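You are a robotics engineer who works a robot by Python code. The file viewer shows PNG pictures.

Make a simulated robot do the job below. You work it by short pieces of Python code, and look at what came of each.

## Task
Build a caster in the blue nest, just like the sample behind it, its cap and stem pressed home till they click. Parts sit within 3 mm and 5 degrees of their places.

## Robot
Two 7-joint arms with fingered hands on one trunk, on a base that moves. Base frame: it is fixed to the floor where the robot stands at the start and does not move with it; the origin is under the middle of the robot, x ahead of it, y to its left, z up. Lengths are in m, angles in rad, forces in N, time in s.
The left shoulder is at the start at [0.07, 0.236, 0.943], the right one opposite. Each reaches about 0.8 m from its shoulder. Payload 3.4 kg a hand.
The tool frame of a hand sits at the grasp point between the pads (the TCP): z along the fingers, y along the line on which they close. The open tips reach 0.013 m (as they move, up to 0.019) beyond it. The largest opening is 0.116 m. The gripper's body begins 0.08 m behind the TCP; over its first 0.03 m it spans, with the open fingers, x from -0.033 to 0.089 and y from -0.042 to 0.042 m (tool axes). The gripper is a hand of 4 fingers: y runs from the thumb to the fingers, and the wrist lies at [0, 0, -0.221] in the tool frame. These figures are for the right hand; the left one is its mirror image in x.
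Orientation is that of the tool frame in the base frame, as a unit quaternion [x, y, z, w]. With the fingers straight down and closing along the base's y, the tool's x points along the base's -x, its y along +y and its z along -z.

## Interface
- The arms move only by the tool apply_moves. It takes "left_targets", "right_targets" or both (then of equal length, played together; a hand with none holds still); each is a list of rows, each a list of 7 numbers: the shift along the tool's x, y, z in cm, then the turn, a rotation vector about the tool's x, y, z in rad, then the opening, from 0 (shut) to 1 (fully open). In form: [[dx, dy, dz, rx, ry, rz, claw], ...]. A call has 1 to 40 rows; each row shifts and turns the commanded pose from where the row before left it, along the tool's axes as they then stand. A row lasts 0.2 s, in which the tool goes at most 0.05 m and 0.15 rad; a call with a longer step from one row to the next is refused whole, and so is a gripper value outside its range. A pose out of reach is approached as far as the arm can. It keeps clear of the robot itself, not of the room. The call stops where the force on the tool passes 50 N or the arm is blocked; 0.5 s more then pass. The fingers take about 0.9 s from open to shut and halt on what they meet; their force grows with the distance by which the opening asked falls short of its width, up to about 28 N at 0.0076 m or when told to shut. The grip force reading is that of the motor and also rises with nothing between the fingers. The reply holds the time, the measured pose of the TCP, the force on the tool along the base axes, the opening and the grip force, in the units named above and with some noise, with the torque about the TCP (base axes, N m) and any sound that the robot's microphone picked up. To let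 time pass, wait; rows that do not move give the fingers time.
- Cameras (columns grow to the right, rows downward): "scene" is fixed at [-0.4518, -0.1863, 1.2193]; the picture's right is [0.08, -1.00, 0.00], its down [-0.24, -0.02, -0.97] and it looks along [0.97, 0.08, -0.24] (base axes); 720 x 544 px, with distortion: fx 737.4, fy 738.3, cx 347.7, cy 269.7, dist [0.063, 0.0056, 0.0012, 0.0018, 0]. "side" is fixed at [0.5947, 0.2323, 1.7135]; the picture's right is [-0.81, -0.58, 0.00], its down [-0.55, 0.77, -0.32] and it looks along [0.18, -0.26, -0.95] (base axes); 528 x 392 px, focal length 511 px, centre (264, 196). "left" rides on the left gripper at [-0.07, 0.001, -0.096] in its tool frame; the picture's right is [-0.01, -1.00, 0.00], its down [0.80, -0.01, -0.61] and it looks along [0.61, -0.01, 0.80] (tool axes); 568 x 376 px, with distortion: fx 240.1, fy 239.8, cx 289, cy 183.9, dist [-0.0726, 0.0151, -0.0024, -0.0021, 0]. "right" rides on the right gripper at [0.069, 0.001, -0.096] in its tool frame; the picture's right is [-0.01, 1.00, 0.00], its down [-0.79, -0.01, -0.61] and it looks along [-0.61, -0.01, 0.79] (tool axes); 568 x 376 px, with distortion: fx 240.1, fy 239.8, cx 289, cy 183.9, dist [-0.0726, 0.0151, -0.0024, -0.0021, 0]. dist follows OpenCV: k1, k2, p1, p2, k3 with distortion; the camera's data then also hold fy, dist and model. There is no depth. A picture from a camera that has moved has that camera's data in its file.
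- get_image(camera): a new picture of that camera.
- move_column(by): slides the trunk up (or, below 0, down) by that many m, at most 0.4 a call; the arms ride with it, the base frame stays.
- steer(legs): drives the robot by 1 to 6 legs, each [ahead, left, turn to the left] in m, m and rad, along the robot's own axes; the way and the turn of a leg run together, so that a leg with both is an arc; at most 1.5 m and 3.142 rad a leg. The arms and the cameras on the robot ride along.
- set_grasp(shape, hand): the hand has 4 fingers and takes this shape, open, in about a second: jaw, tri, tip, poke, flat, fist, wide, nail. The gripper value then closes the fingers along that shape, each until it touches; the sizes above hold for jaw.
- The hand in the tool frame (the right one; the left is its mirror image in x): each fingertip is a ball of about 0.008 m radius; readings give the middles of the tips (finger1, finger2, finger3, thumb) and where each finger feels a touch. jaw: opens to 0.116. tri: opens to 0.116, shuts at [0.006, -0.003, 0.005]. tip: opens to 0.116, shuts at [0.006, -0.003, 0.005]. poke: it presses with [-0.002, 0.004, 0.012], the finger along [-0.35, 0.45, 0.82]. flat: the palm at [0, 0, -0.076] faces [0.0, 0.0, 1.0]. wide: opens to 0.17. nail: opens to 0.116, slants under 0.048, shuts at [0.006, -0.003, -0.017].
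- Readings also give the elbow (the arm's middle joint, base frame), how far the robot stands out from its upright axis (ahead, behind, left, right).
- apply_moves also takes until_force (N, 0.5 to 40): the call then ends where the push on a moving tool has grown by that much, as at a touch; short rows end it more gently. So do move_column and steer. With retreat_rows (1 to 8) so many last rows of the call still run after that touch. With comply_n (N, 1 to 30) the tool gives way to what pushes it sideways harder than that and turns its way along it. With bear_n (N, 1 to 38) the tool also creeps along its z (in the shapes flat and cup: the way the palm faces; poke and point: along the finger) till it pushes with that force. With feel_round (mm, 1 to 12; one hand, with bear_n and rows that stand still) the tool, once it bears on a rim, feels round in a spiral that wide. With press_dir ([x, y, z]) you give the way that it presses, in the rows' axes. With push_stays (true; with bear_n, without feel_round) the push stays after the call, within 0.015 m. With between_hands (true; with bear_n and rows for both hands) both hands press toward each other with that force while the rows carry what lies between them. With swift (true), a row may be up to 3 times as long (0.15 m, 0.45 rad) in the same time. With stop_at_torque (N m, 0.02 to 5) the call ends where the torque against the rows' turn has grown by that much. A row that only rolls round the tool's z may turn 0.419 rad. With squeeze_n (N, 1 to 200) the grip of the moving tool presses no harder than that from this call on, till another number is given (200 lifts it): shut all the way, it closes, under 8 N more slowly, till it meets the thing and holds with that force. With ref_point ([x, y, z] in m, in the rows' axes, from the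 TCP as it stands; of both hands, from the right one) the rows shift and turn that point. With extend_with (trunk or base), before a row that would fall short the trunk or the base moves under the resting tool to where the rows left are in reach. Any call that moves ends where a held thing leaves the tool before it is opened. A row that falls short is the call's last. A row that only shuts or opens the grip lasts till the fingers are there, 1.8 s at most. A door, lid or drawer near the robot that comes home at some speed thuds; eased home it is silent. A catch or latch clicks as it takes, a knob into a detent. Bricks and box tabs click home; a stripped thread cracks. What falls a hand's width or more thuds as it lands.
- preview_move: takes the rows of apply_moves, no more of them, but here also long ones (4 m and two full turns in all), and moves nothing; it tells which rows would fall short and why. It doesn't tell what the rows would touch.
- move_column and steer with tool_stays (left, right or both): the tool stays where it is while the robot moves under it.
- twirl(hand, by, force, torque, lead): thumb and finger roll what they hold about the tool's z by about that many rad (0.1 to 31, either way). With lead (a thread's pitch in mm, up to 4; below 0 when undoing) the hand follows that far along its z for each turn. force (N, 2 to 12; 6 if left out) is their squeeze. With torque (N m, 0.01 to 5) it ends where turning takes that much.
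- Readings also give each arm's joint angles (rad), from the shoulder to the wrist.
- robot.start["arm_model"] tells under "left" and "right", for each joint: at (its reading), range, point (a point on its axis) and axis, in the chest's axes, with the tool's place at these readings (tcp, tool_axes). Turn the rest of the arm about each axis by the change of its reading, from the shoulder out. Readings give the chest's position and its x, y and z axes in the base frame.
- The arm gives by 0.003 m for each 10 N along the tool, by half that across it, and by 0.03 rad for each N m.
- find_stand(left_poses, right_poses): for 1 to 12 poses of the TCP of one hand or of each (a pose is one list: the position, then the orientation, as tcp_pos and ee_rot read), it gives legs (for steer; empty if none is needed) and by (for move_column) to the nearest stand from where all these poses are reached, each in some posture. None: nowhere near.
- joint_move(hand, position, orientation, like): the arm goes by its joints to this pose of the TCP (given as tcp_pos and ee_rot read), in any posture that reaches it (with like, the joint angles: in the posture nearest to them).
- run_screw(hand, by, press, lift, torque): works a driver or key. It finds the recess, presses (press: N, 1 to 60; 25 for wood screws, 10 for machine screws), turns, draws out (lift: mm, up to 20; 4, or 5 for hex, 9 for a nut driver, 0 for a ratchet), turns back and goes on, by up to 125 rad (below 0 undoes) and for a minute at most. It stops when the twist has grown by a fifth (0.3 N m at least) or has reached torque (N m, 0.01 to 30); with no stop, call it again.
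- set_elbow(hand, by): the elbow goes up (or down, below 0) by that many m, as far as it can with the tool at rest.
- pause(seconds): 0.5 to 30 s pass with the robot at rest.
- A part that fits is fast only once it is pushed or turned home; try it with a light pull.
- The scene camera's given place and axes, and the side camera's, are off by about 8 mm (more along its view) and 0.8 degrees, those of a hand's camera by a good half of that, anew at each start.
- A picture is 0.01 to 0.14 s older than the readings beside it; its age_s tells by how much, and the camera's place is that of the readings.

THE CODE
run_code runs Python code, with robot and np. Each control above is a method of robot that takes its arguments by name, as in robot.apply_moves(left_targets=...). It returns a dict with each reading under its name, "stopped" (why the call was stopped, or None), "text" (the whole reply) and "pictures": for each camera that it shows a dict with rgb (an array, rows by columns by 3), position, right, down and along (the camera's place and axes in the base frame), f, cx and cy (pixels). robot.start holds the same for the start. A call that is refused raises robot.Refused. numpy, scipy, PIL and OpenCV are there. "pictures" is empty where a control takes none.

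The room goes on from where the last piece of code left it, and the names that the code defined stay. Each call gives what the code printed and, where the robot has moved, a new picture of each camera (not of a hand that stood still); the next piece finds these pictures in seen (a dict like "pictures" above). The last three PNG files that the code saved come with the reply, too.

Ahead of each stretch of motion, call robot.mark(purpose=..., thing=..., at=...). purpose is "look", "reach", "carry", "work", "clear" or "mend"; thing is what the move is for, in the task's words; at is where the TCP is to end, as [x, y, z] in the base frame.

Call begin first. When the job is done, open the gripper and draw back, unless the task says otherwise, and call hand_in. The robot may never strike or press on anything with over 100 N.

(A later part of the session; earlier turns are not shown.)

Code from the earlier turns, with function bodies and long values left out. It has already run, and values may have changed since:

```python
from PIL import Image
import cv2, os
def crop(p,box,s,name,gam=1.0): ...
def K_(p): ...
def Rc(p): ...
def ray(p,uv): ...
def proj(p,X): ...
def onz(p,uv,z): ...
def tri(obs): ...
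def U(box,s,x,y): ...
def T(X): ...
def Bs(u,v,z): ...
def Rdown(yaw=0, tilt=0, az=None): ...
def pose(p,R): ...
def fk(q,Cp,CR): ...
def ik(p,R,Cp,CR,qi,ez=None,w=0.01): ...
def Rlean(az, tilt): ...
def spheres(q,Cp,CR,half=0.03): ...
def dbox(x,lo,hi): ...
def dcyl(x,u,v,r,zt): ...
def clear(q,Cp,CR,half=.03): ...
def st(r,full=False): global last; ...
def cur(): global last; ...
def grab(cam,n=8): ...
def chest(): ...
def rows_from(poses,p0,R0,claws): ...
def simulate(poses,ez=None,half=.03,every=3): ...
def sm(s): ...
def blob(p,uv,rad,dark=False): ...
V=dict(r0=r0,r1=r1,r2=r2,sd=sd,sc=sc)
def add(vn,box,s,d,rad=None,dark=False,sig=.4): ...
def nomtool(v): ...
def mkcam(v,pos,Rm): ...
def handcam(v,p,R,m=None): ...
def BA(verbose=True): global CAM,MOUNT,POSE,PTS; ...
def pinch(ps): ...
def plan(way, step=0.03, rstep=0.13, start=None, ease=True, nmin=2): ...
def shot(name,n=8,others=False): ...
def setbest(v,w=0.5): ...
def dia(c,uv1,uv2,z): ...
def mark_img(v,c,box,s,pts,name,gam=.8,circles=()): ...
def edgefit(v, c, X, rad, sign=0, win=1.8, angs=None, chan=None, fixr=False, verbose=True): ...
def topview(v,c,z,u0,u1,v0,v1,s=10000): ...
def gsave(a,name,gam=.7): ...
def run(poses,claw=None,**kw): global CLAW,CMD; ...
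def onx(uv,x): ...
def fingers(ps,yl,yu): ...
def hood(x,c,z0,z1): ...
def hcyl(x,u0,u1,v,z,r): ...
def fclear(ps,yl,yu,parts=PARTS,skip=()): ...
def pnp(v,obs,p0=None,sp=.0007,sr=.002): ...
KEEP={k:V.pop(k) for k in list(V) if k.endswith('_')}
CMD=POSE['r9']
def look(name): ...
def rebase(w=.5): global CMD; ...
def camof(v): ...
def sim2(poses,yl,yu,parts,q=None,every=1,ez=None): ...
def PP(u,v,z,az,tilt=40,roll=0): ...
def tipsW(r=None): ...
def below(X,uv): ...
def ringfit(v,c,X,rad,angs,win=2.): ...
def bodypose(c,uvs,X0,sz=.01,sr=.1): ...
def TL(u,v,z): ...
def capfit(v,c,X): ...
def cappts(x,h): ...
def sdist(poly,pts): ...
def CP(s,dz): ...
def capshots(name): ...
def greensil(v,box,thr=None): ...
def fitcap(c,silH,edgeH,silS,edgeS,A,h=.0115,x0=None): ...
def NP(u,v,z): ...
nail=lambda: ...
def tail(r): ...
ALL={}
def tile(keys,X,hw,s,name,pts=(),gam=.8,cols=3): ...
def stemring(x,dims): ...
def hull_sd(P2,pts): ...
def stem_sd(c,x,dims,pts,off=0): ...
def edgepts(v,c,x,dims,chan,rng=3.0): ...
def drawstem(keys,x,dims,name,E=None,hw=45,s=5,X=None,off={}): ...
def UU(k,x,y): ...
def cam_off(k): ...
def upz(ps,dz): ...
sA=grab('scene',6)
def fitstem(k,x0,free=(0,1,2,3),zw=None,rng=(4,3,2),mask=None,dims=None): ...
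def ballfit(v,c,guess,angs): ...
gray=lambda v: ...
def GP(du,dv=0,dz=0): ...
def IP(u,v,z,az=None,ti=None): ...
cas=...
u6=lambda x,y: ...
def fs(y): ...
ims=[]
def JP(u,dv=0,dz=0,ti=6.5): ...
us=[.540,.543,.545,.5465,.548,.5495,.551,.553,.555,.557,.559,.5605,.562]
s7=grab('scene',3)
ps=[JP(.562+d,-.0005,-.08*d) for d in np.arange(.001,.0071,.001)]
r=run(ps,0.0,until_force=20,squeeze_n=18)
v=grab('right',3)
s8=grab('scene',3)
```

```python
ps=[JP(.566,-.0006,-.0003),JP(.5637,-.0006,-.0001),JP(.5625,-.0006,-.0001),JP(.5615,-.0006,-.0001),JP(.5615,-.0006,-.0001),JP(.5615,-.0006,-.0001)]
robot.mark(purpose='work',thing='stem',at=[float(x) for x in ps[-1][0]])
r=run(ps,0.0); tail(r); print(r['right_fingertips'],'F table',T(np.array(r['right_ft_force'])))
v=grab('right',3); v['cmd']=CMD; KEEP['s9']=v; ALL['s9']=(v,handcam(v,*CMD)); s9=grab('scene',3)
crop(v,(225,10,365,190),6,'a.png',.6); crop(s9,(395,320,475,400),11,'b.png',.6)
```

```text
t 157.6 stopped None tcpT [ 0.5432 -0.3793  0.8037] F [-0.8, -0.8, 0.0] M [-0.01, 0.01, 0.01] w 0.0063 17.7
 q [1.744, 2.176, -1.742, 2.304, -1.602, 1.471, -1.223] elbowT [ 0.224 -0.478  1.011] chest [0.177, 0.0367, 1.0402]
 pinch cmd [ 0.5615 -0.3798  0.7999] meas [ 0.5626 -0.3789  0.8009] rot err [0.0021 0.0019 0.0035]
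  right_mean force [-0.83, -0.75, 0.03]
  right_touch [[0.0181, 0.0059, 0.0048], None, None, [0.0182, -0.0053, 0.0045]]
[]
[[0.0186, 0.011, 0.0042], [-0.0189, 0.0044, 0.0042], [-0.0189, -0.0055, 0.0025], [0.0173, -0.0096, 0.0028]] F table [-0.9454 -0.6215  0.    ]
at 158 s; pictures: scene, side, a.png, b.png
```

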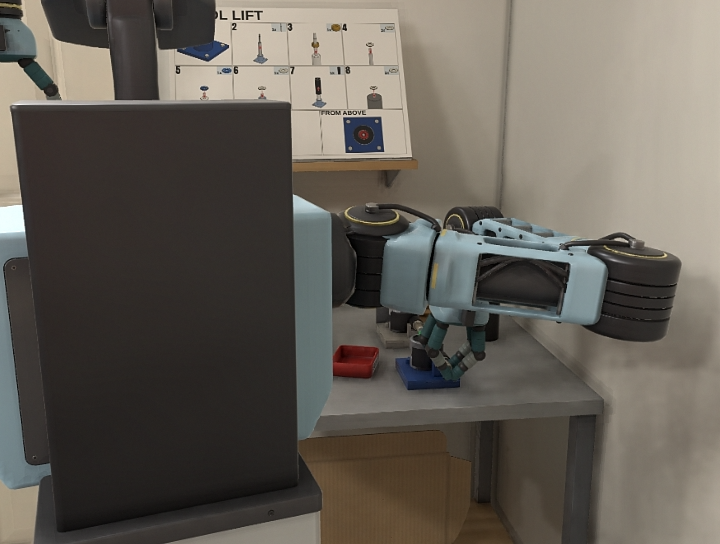

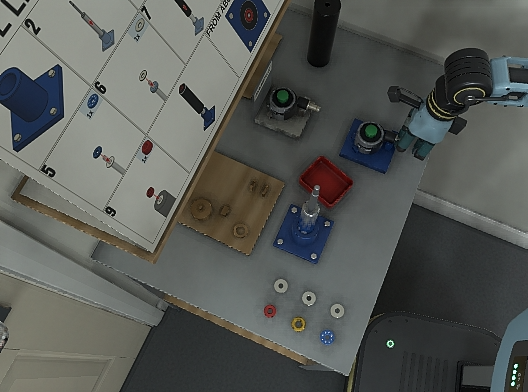

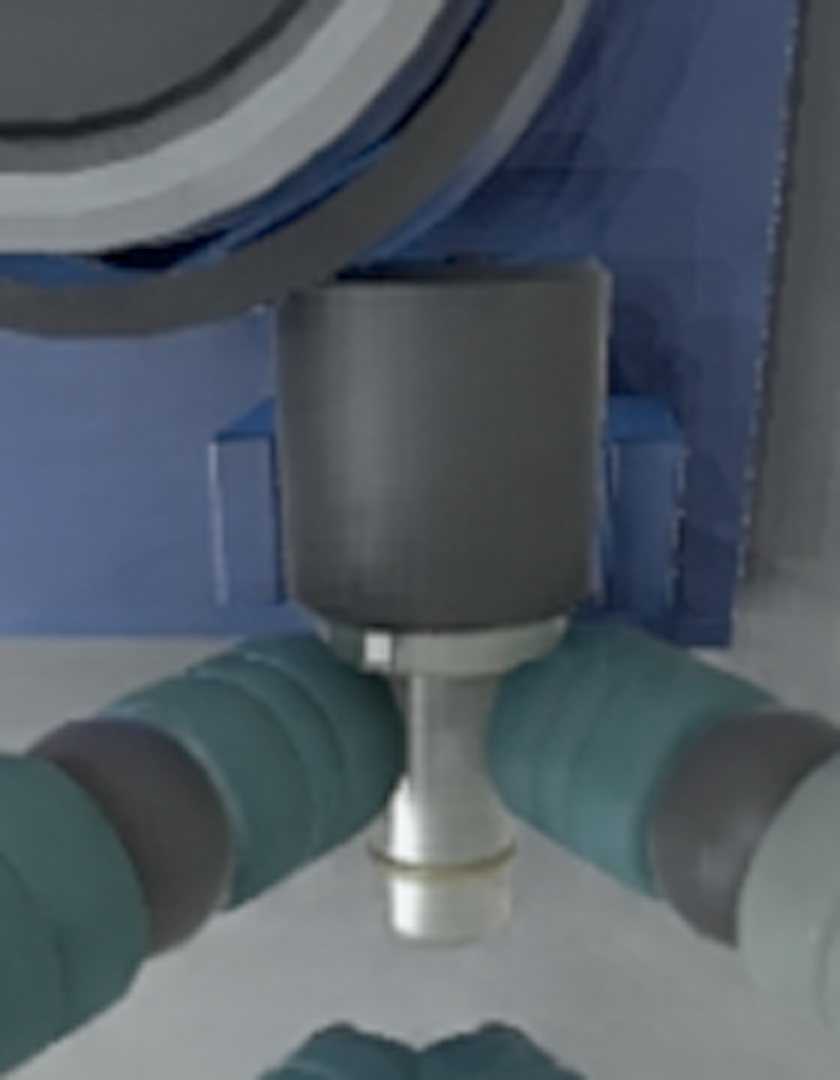

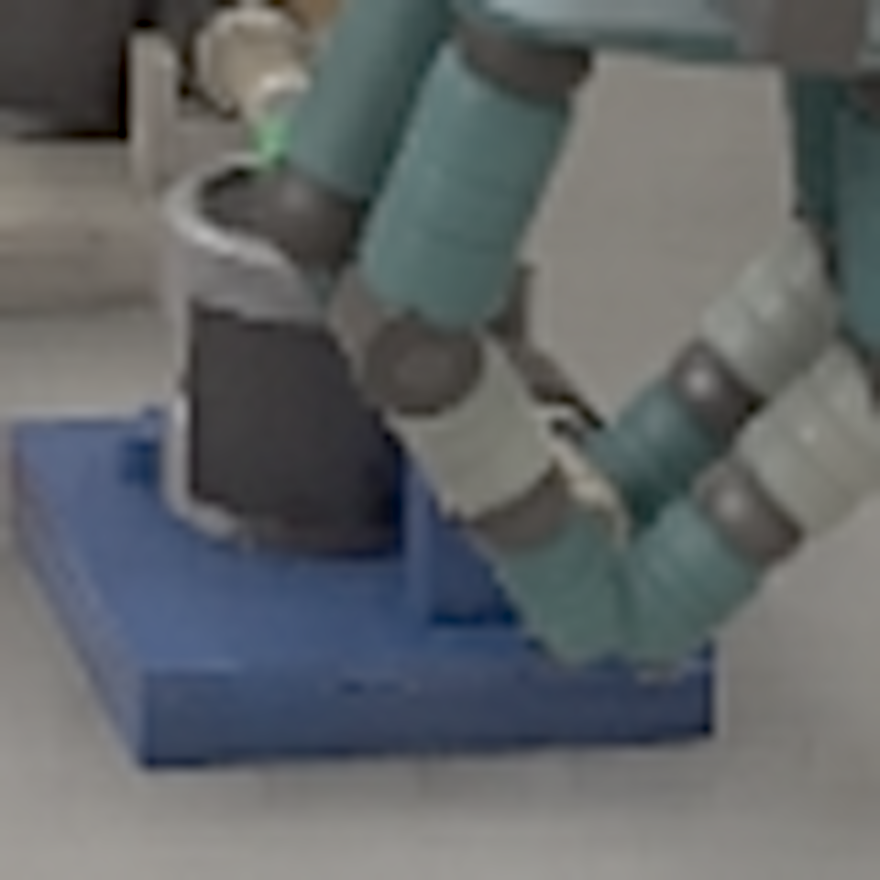

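```python
ps=[JP(u,-.0008,-.0002) for u in (.5605,.5597,.559,.559,.559)]
robot.mark(purpose='work',thing='stem',at=[float(x) for x in ps[-1][0]])
r=run(ps,0.0,until_force=3); tail(r); print('F table',T(np.array(r['right_ft_force'])))
v=grab('right',3); v['cmd']=CMD; KEEP['s10']=v; ALL['s10']=(v,handcam(v,*CMD)); s10=grab('scene',3)
crop(v,(225,10,365,190),6,'a.png',.6); crop(s10,(395,320,475,400),11,'b.png',.6)
```

```text
t 159.3 stopped None tcpT [ 0.5412 -0.3793  0.8025] F [0.2, 0.0, 0.1] M [0.0, 0.01, 0.0] w 0.006 17.8
 q [1.74, 2.19, -1.74, 2.313, -1.602, 1.471, -1.229] elbowT [ 0.218 -0.474  1.012] chest [0.1769, 0.0367, 1.0403]
 pinch cmd [ 0.559  -0.38    0.7998] meas [ 0.5607 -0.3789  0.7997] rot err [0.0022 0.0021 0.0016]
  right_mean force [0.14, 0.13, 0.05]
  right_touch [[0.0193, 0.0056, 0.0051], None, None, [0.0185, -0.0054, 0.0054]]
[]
F table [ 0.1959 -0.0405  0.1   ]
at 159 s; pictures: scene, right, side, a.png, b.png
```

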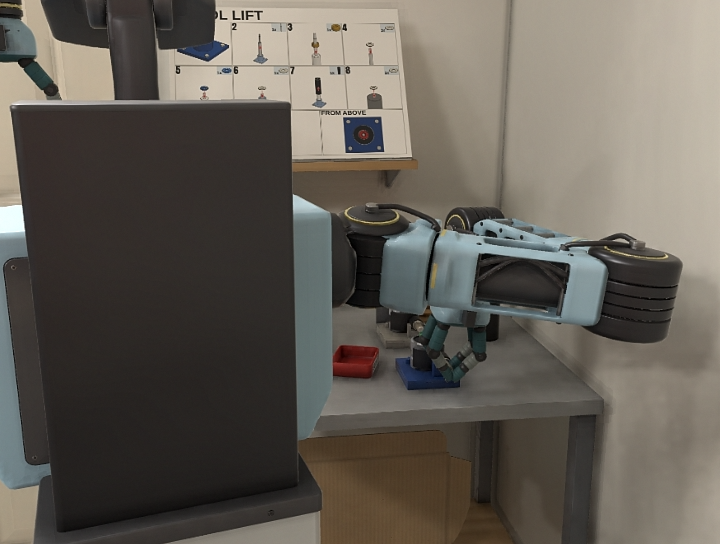

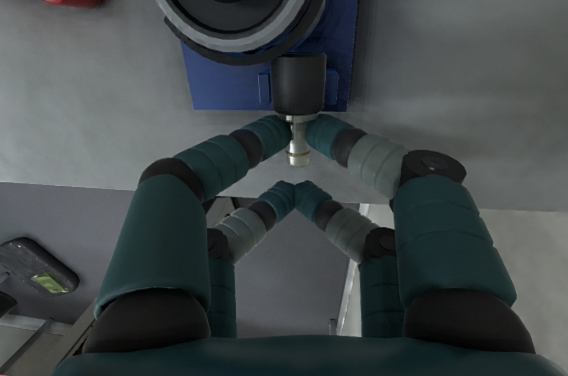

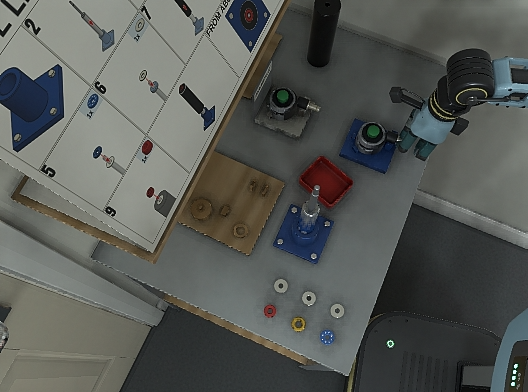

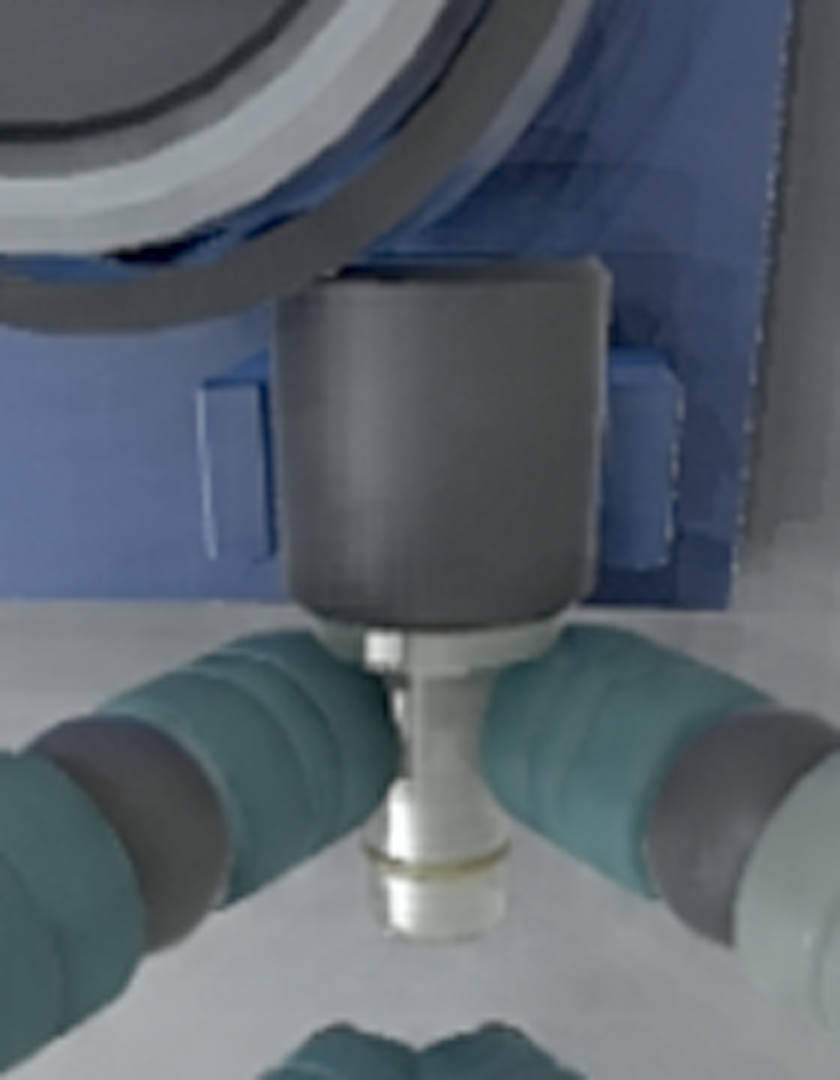

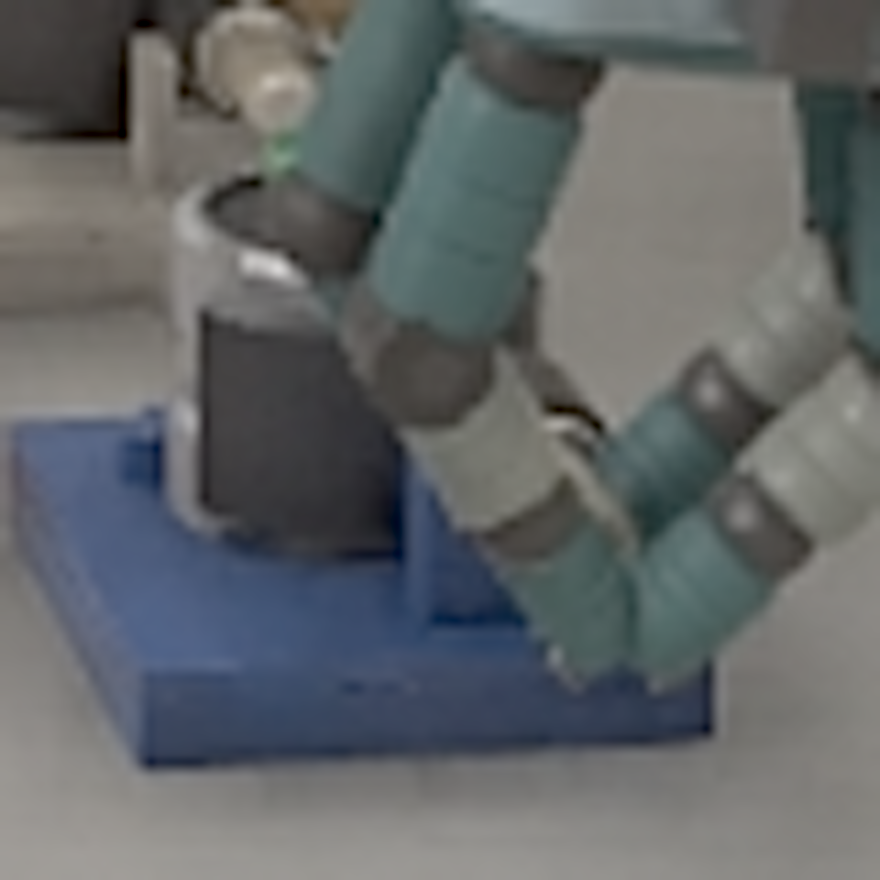

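```python
ps=[JP(u,-.0007,-.0002) for u in (.5605,.5615,.5622)]
robot.mark(purpose='work',thing='stem',at=[float(x) for x in ps[-1][0]])
r=run(ps,0.0,until_force=2); tail(r); print('F table',T(np.array(r['right_ft_force'])))
v=grab('right',3); v['cmd']=CMD; KEEP['s11']=v; ALL['s11']=(v,handcam(v,*CMD)); s11=grab('scene',3)
crop(v,(225,10,365,190),6,'a.png',.6); crop(s11,(395,320,475,400),11,'b.png',.6)
```

```text
t 160.9 stopped stopped in row 3 (right hand): the force on the tool changed by as much as was asked; the commanded pose now lies on the row's line, as far along as the tool got tcpT [ 0.5437 -0.379   0.8021] F [-0.3, -1.3, 1.3] M [0.01, -0.03, -0.01] w 0.006 17.4
 q [1.738, 2.176, -1.742, 2.304, -1.602, 1.466, -1.223] elbowT [ 0.223 -0.478  1.014] chest [0.1765, 0.0367, 1.0403]
 pinch cmd [ 0.5622 -0.3799  0.7998] meas [ 0.5632 -0.3786  0.7993] rot err [0.0022 0.0021 0.0016]
  right_touch [[0.0189, 0.0063, 0.0052], None, None, [0.0184, -0.0039, 0.0055]]
["stopped in row 3 (right hand): the force on the tool changed by as much as was asked; the commanded pose now lies on the row's line, as far along as the tool got"]
F table [-0.5569 -1.2124  1.3   ]
at 161 s; pictures: scene, right, side, a.png, b.png
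```

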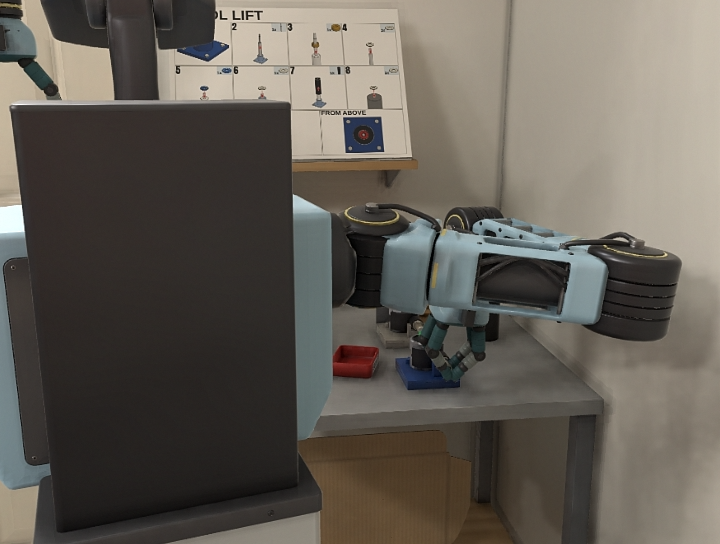

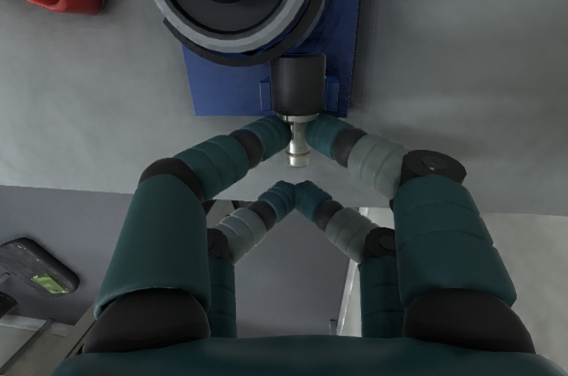

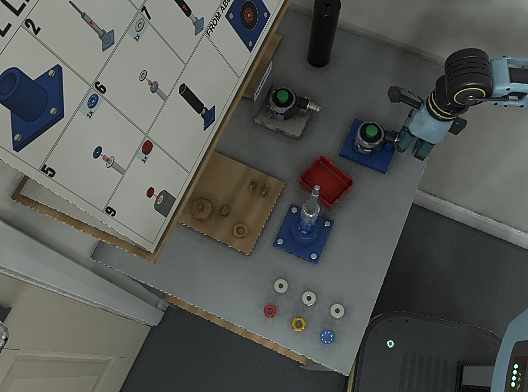

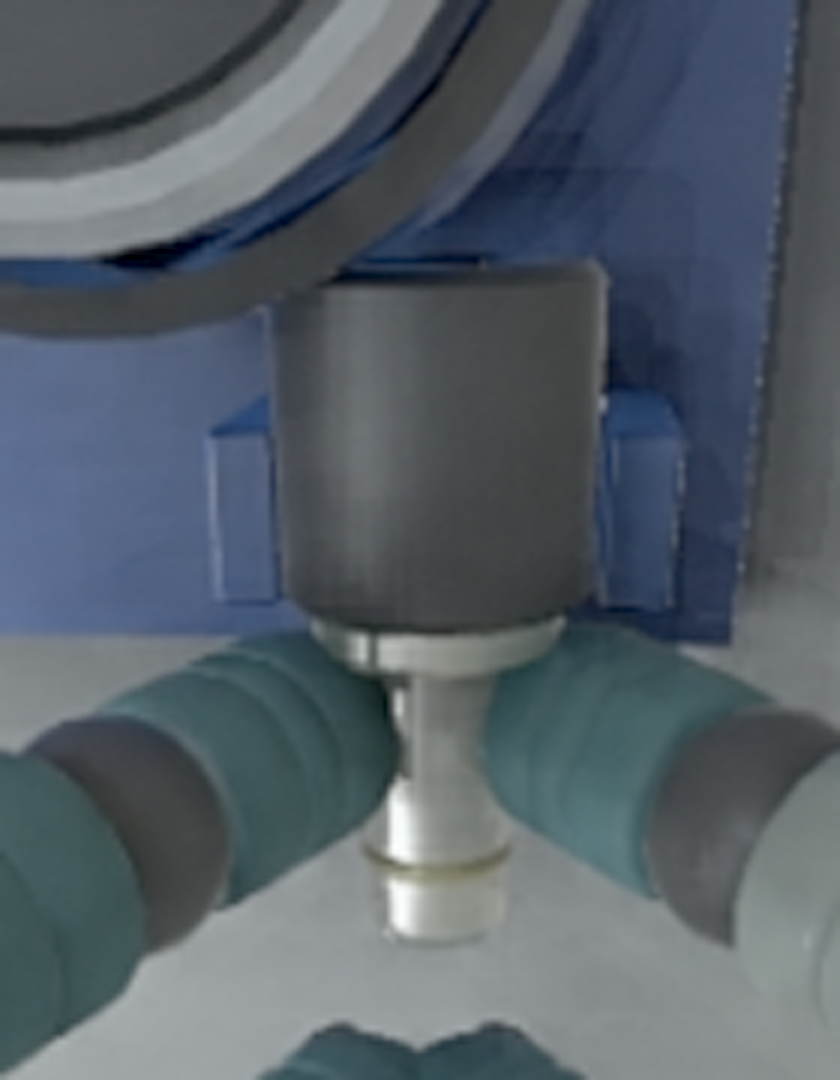

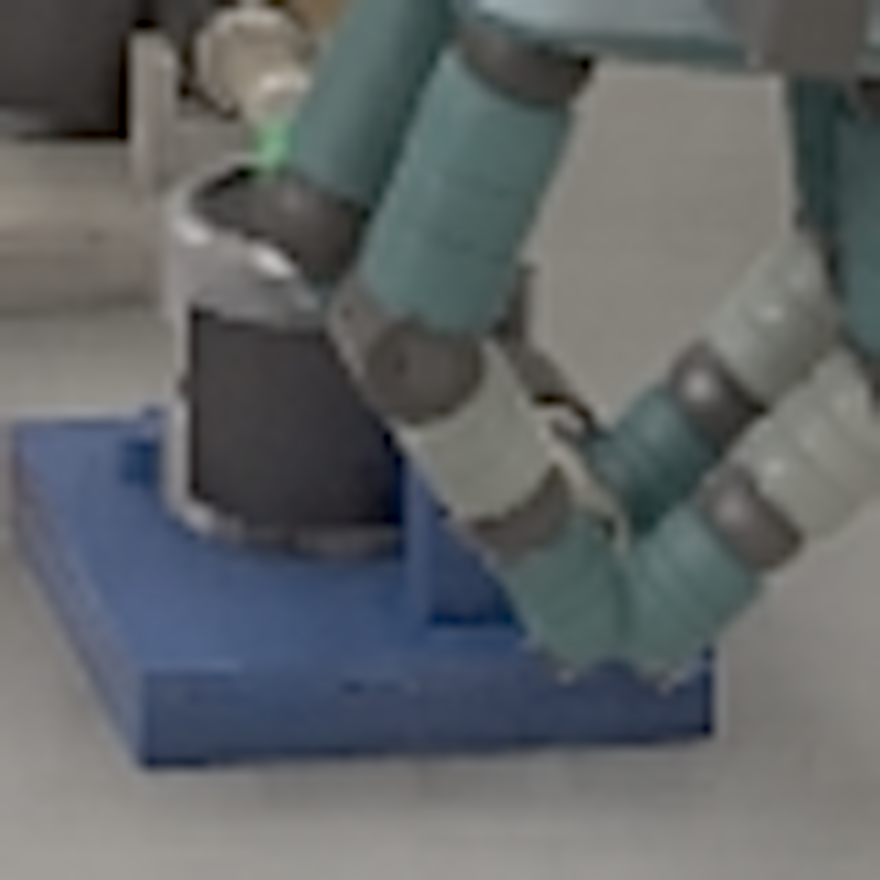

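```python
h0=CMD
up1=IP(.560,-.3815,.822,180.1,6.5); fin=PP(.585,-.385,.925,-178,12,8)
pu=plan([up1,IP(.562,-.384,.865,180.1,7),fin],start=h0,step=.025)
ps=[h0,h0]+pu; zs=np.array([pinch(p_)[2] for p_ in pu])
cl=np.r_[.17,.25,np.interp(zs,[.80,.83,.92],[.25,.3,1.0])]; cl[-1]=1.0
print([fclear(p_,.008+.058*c_,.008+.058*c_,{'caster':cas['caster']}) for p_,c_ in zip(ps,cl)])
robot.mark(purpose='clear',thing='stem',at=[float(x) for x in fin[0]])
r=run(ps,cl,squeeze_n=200); tail(r)
v=look('s12'); ALL['s12']=(v,handcam(v,*CMD)); s12=grab('scene',10); d12=grab('side',10)
crop(v,(190,0,370,180),5,'a.png',.6); crop(s12,(365,290,475,400),9,'b.png',.6); crop(d12,(240,70,420,190),6,'c.png',.7)
```

```text
[{'caster': (13.8, (0.019, -1))}, {'caster': (14.4, (0.019, -1))}, {}, {}, {}, {}, {}, {}, {}]
t 164.1 stopped None tcpT [ 0.5668 -0.3858  0.9263] F [-0.4, -0.9, -0.6] M [0.01, -0.01, 0.01] w 0.1151 0.0
 q [1.822, 2.068, -1.374, 2.19, -1.356, 1.737, -1.218] elbowT [ 0.248 -0.485  1.019] chest [0.1781, 0.0364, 1.0372]
 pinch cmd [ 0.585 -0.385  0.925] meas [ 0.5864 -0.385   0.9254] rot err [-0.0005  0.0006 -0.0018]
[]
at 164 s; pictures: scene, right, side, a.png, b.png, c.png
```

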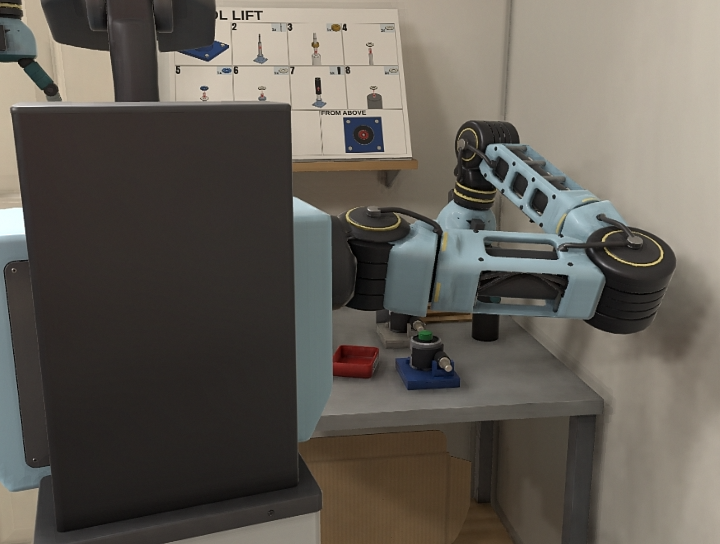

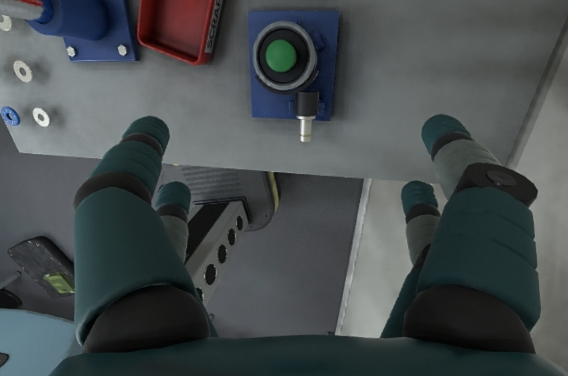

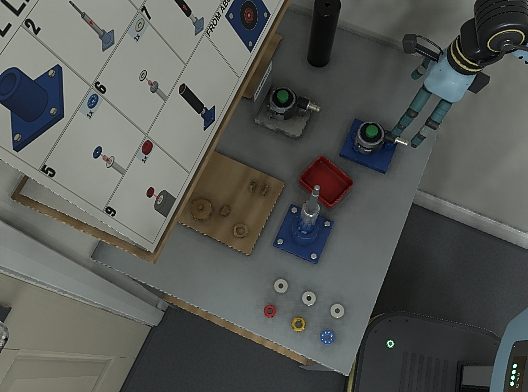

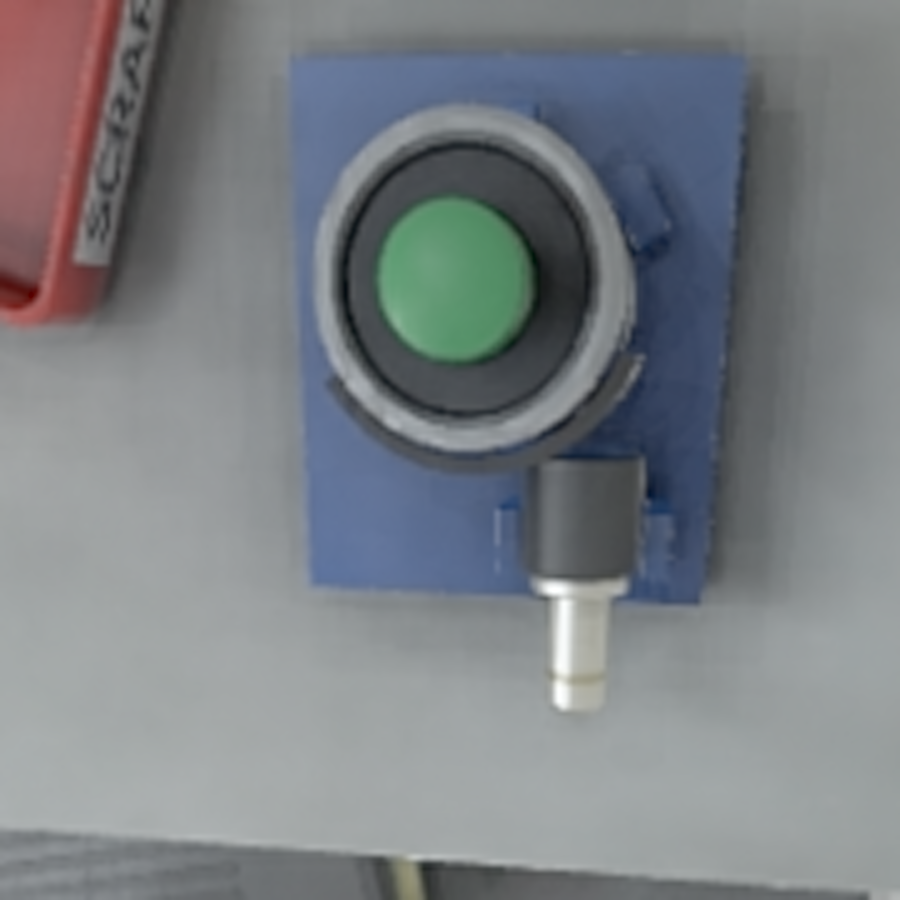

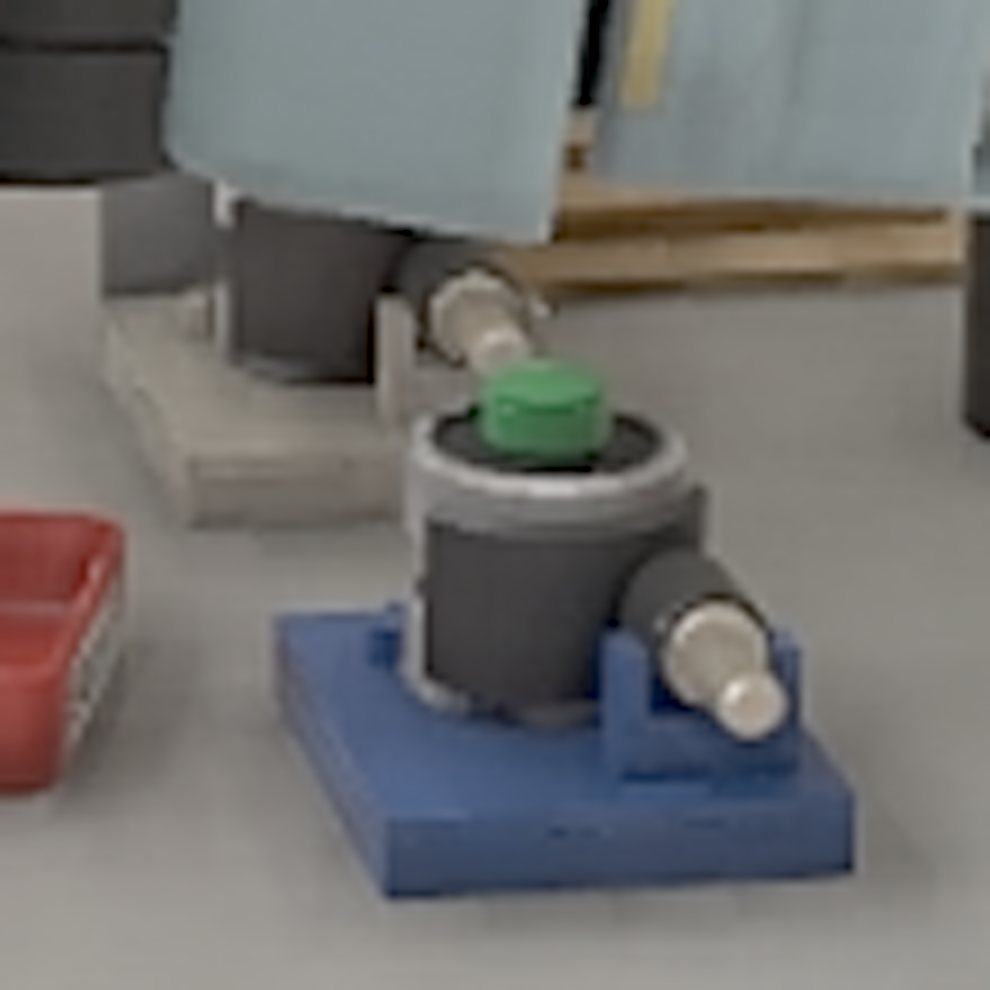

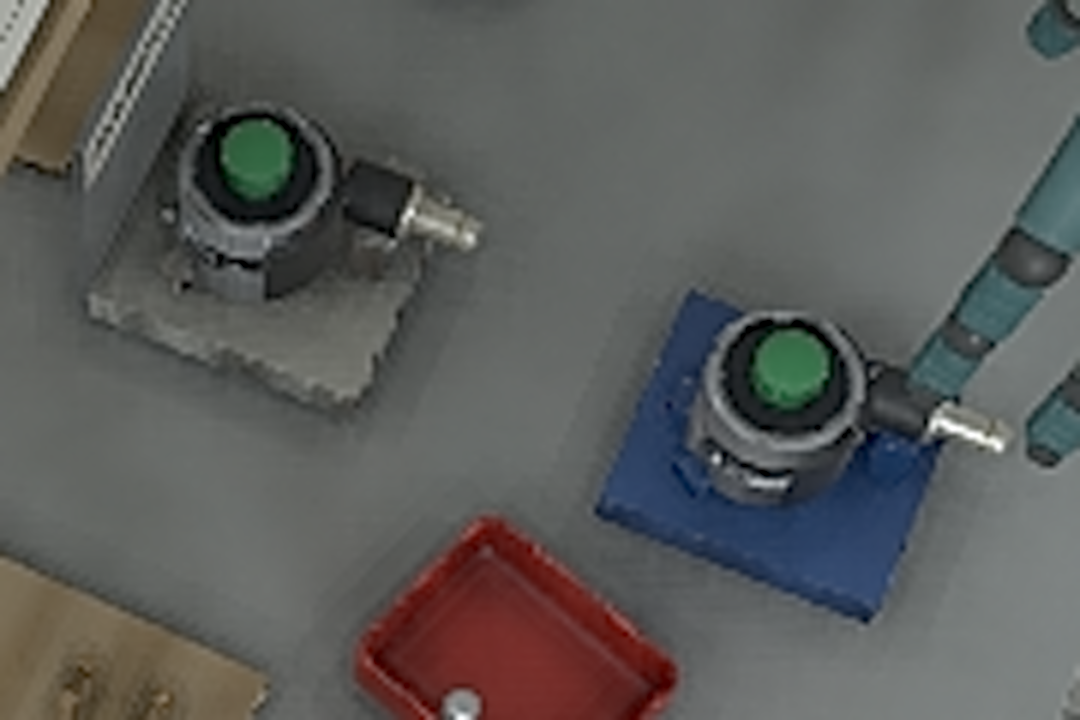

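```python
def green_c(v,box):
    f=v['f32'][box[1]:box[3],box[0]:box[2]]; g=f[...,1]-(f[...,0]+f[...,2])/2; g=np.clip((g-g.max()*.25)/(g.max()*.3),0,1)
    yy,xx=np.mgrid[box[1]:box[3],box[0]:box[2]]; return np.array([(g*xx).sum(),(g*yy).sum()])/g.sum()
print('cap px scene before stem',green_c(sA,(412,325,440,347)),'now',green_c(s12,(412,325,440,347)))
A1,e=tri([(CAM['sc'],green_c(s12,(412,325,440,347))),(CAM['sd'],green_c(d12,(360,120,384,143)))]); print('built cap',T(A1),e)
A2,e=tri([(CAM['sc'],green_c(sA,(390,293,414,312))),(CAM['sd'],green_c(d12,(272,85,294,108)))]); print('sample cap',T(A2),e)
E1,e=tri([(CAM['sc'],U((365,290),9,752,706)),(CAM['sd'],U((240,70),6,1006,438))]); E2,e2=tri([(CAM['sc'],U((365,290),9,502,356)),(CAM['sd'],U((240,70),6,478,233))])
print('stem end rel cap: built',T(E1-A1)*1000,e,'sample',T(E2-A2)*1000,e2)
Image.fromarray(np.hstack([cv2.resize(q['rgb'][320:395,390:470],None,fx=8,fy=8,interpolation=cv2.INTER_CUBIC) for q in (sA,s12)])).save('a.png')
Image.fromarray(np.hstack([V['sd']['rgb'],d12['rgb']])).resize((1584,588)).save('b.png')
```

```text
cap px scene before stem [425.3559 334.6918] now [424.5385 334.5134]
built cap [ 0.6191 -0.3605  0.8294] [array([ 0.3, -0.2]), array([-0.1,  0.3])]
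sample cap [ 0.802  -0.3601  0.8303] [array([ 0.1, -0. ]), array([-0. ,  0.1])]
stem end rel cap: built [-72.5795 -20.7562 -29.7211] [array([ 0.5, -0.3]), array([-0.2,  0.4])] sample [-72.1049 -19.4144 -29.4483] [array([ 0.3, -0.2]), array([-0.1,  0.3])]
at 164 s; pictures: a.png, b.png
```

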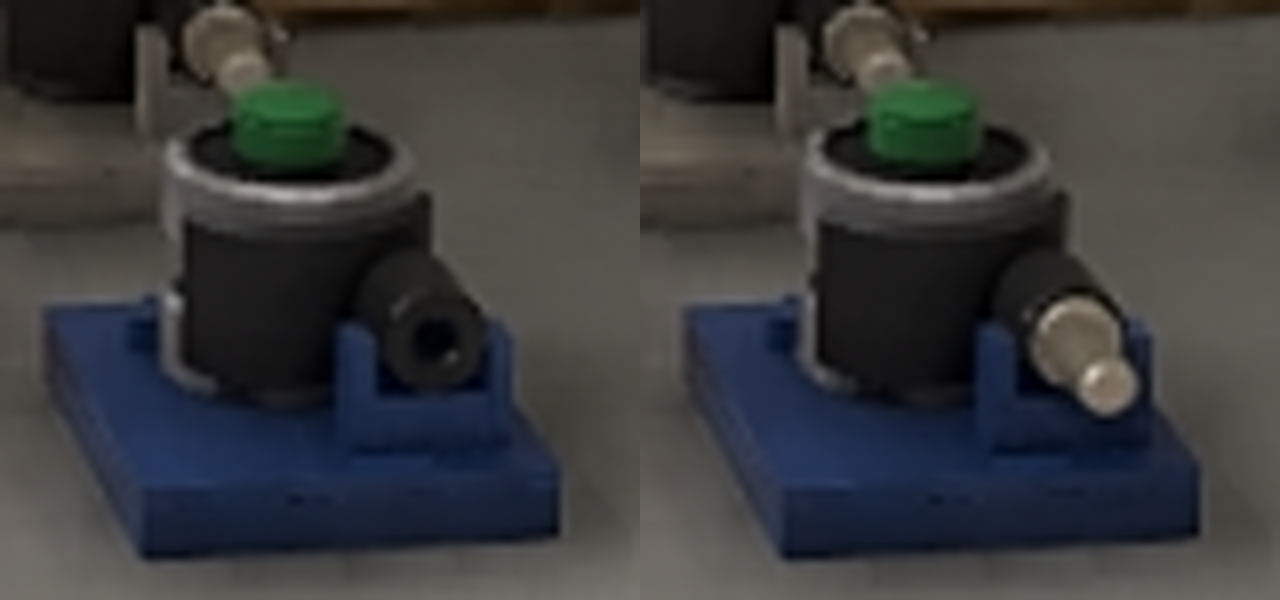

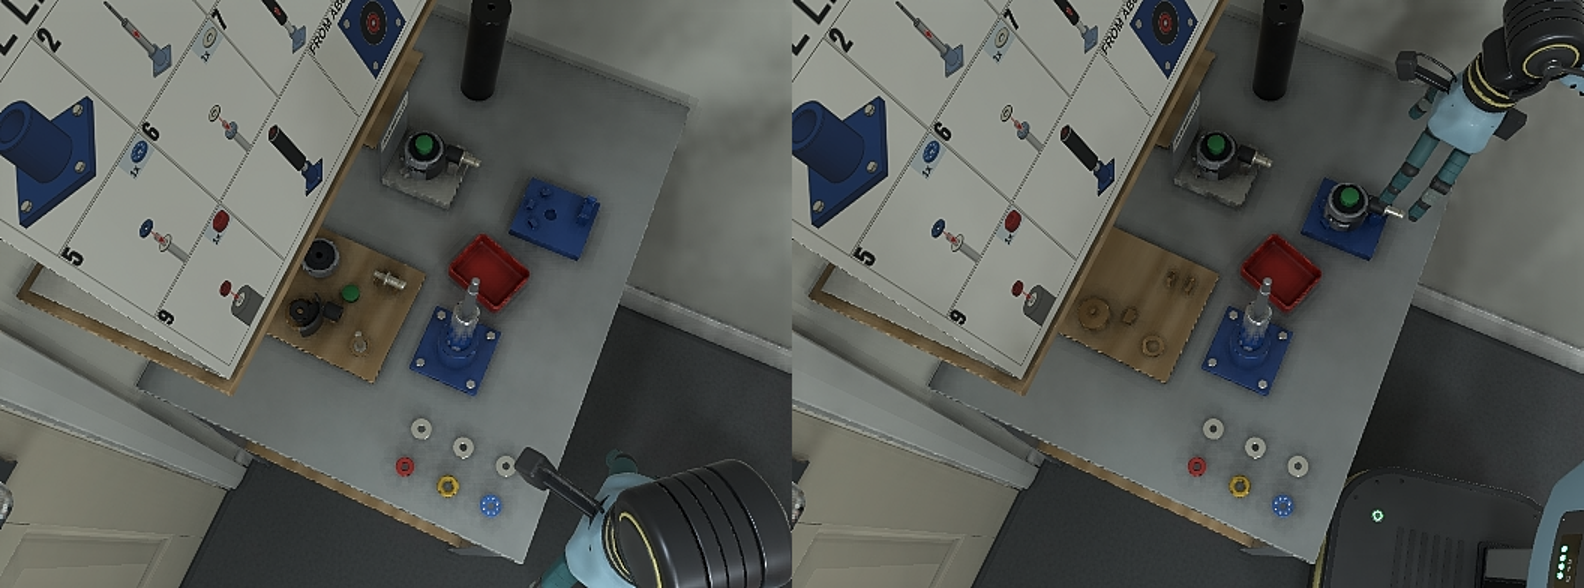

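Request:
hand_in()

```text
Handed in.
```

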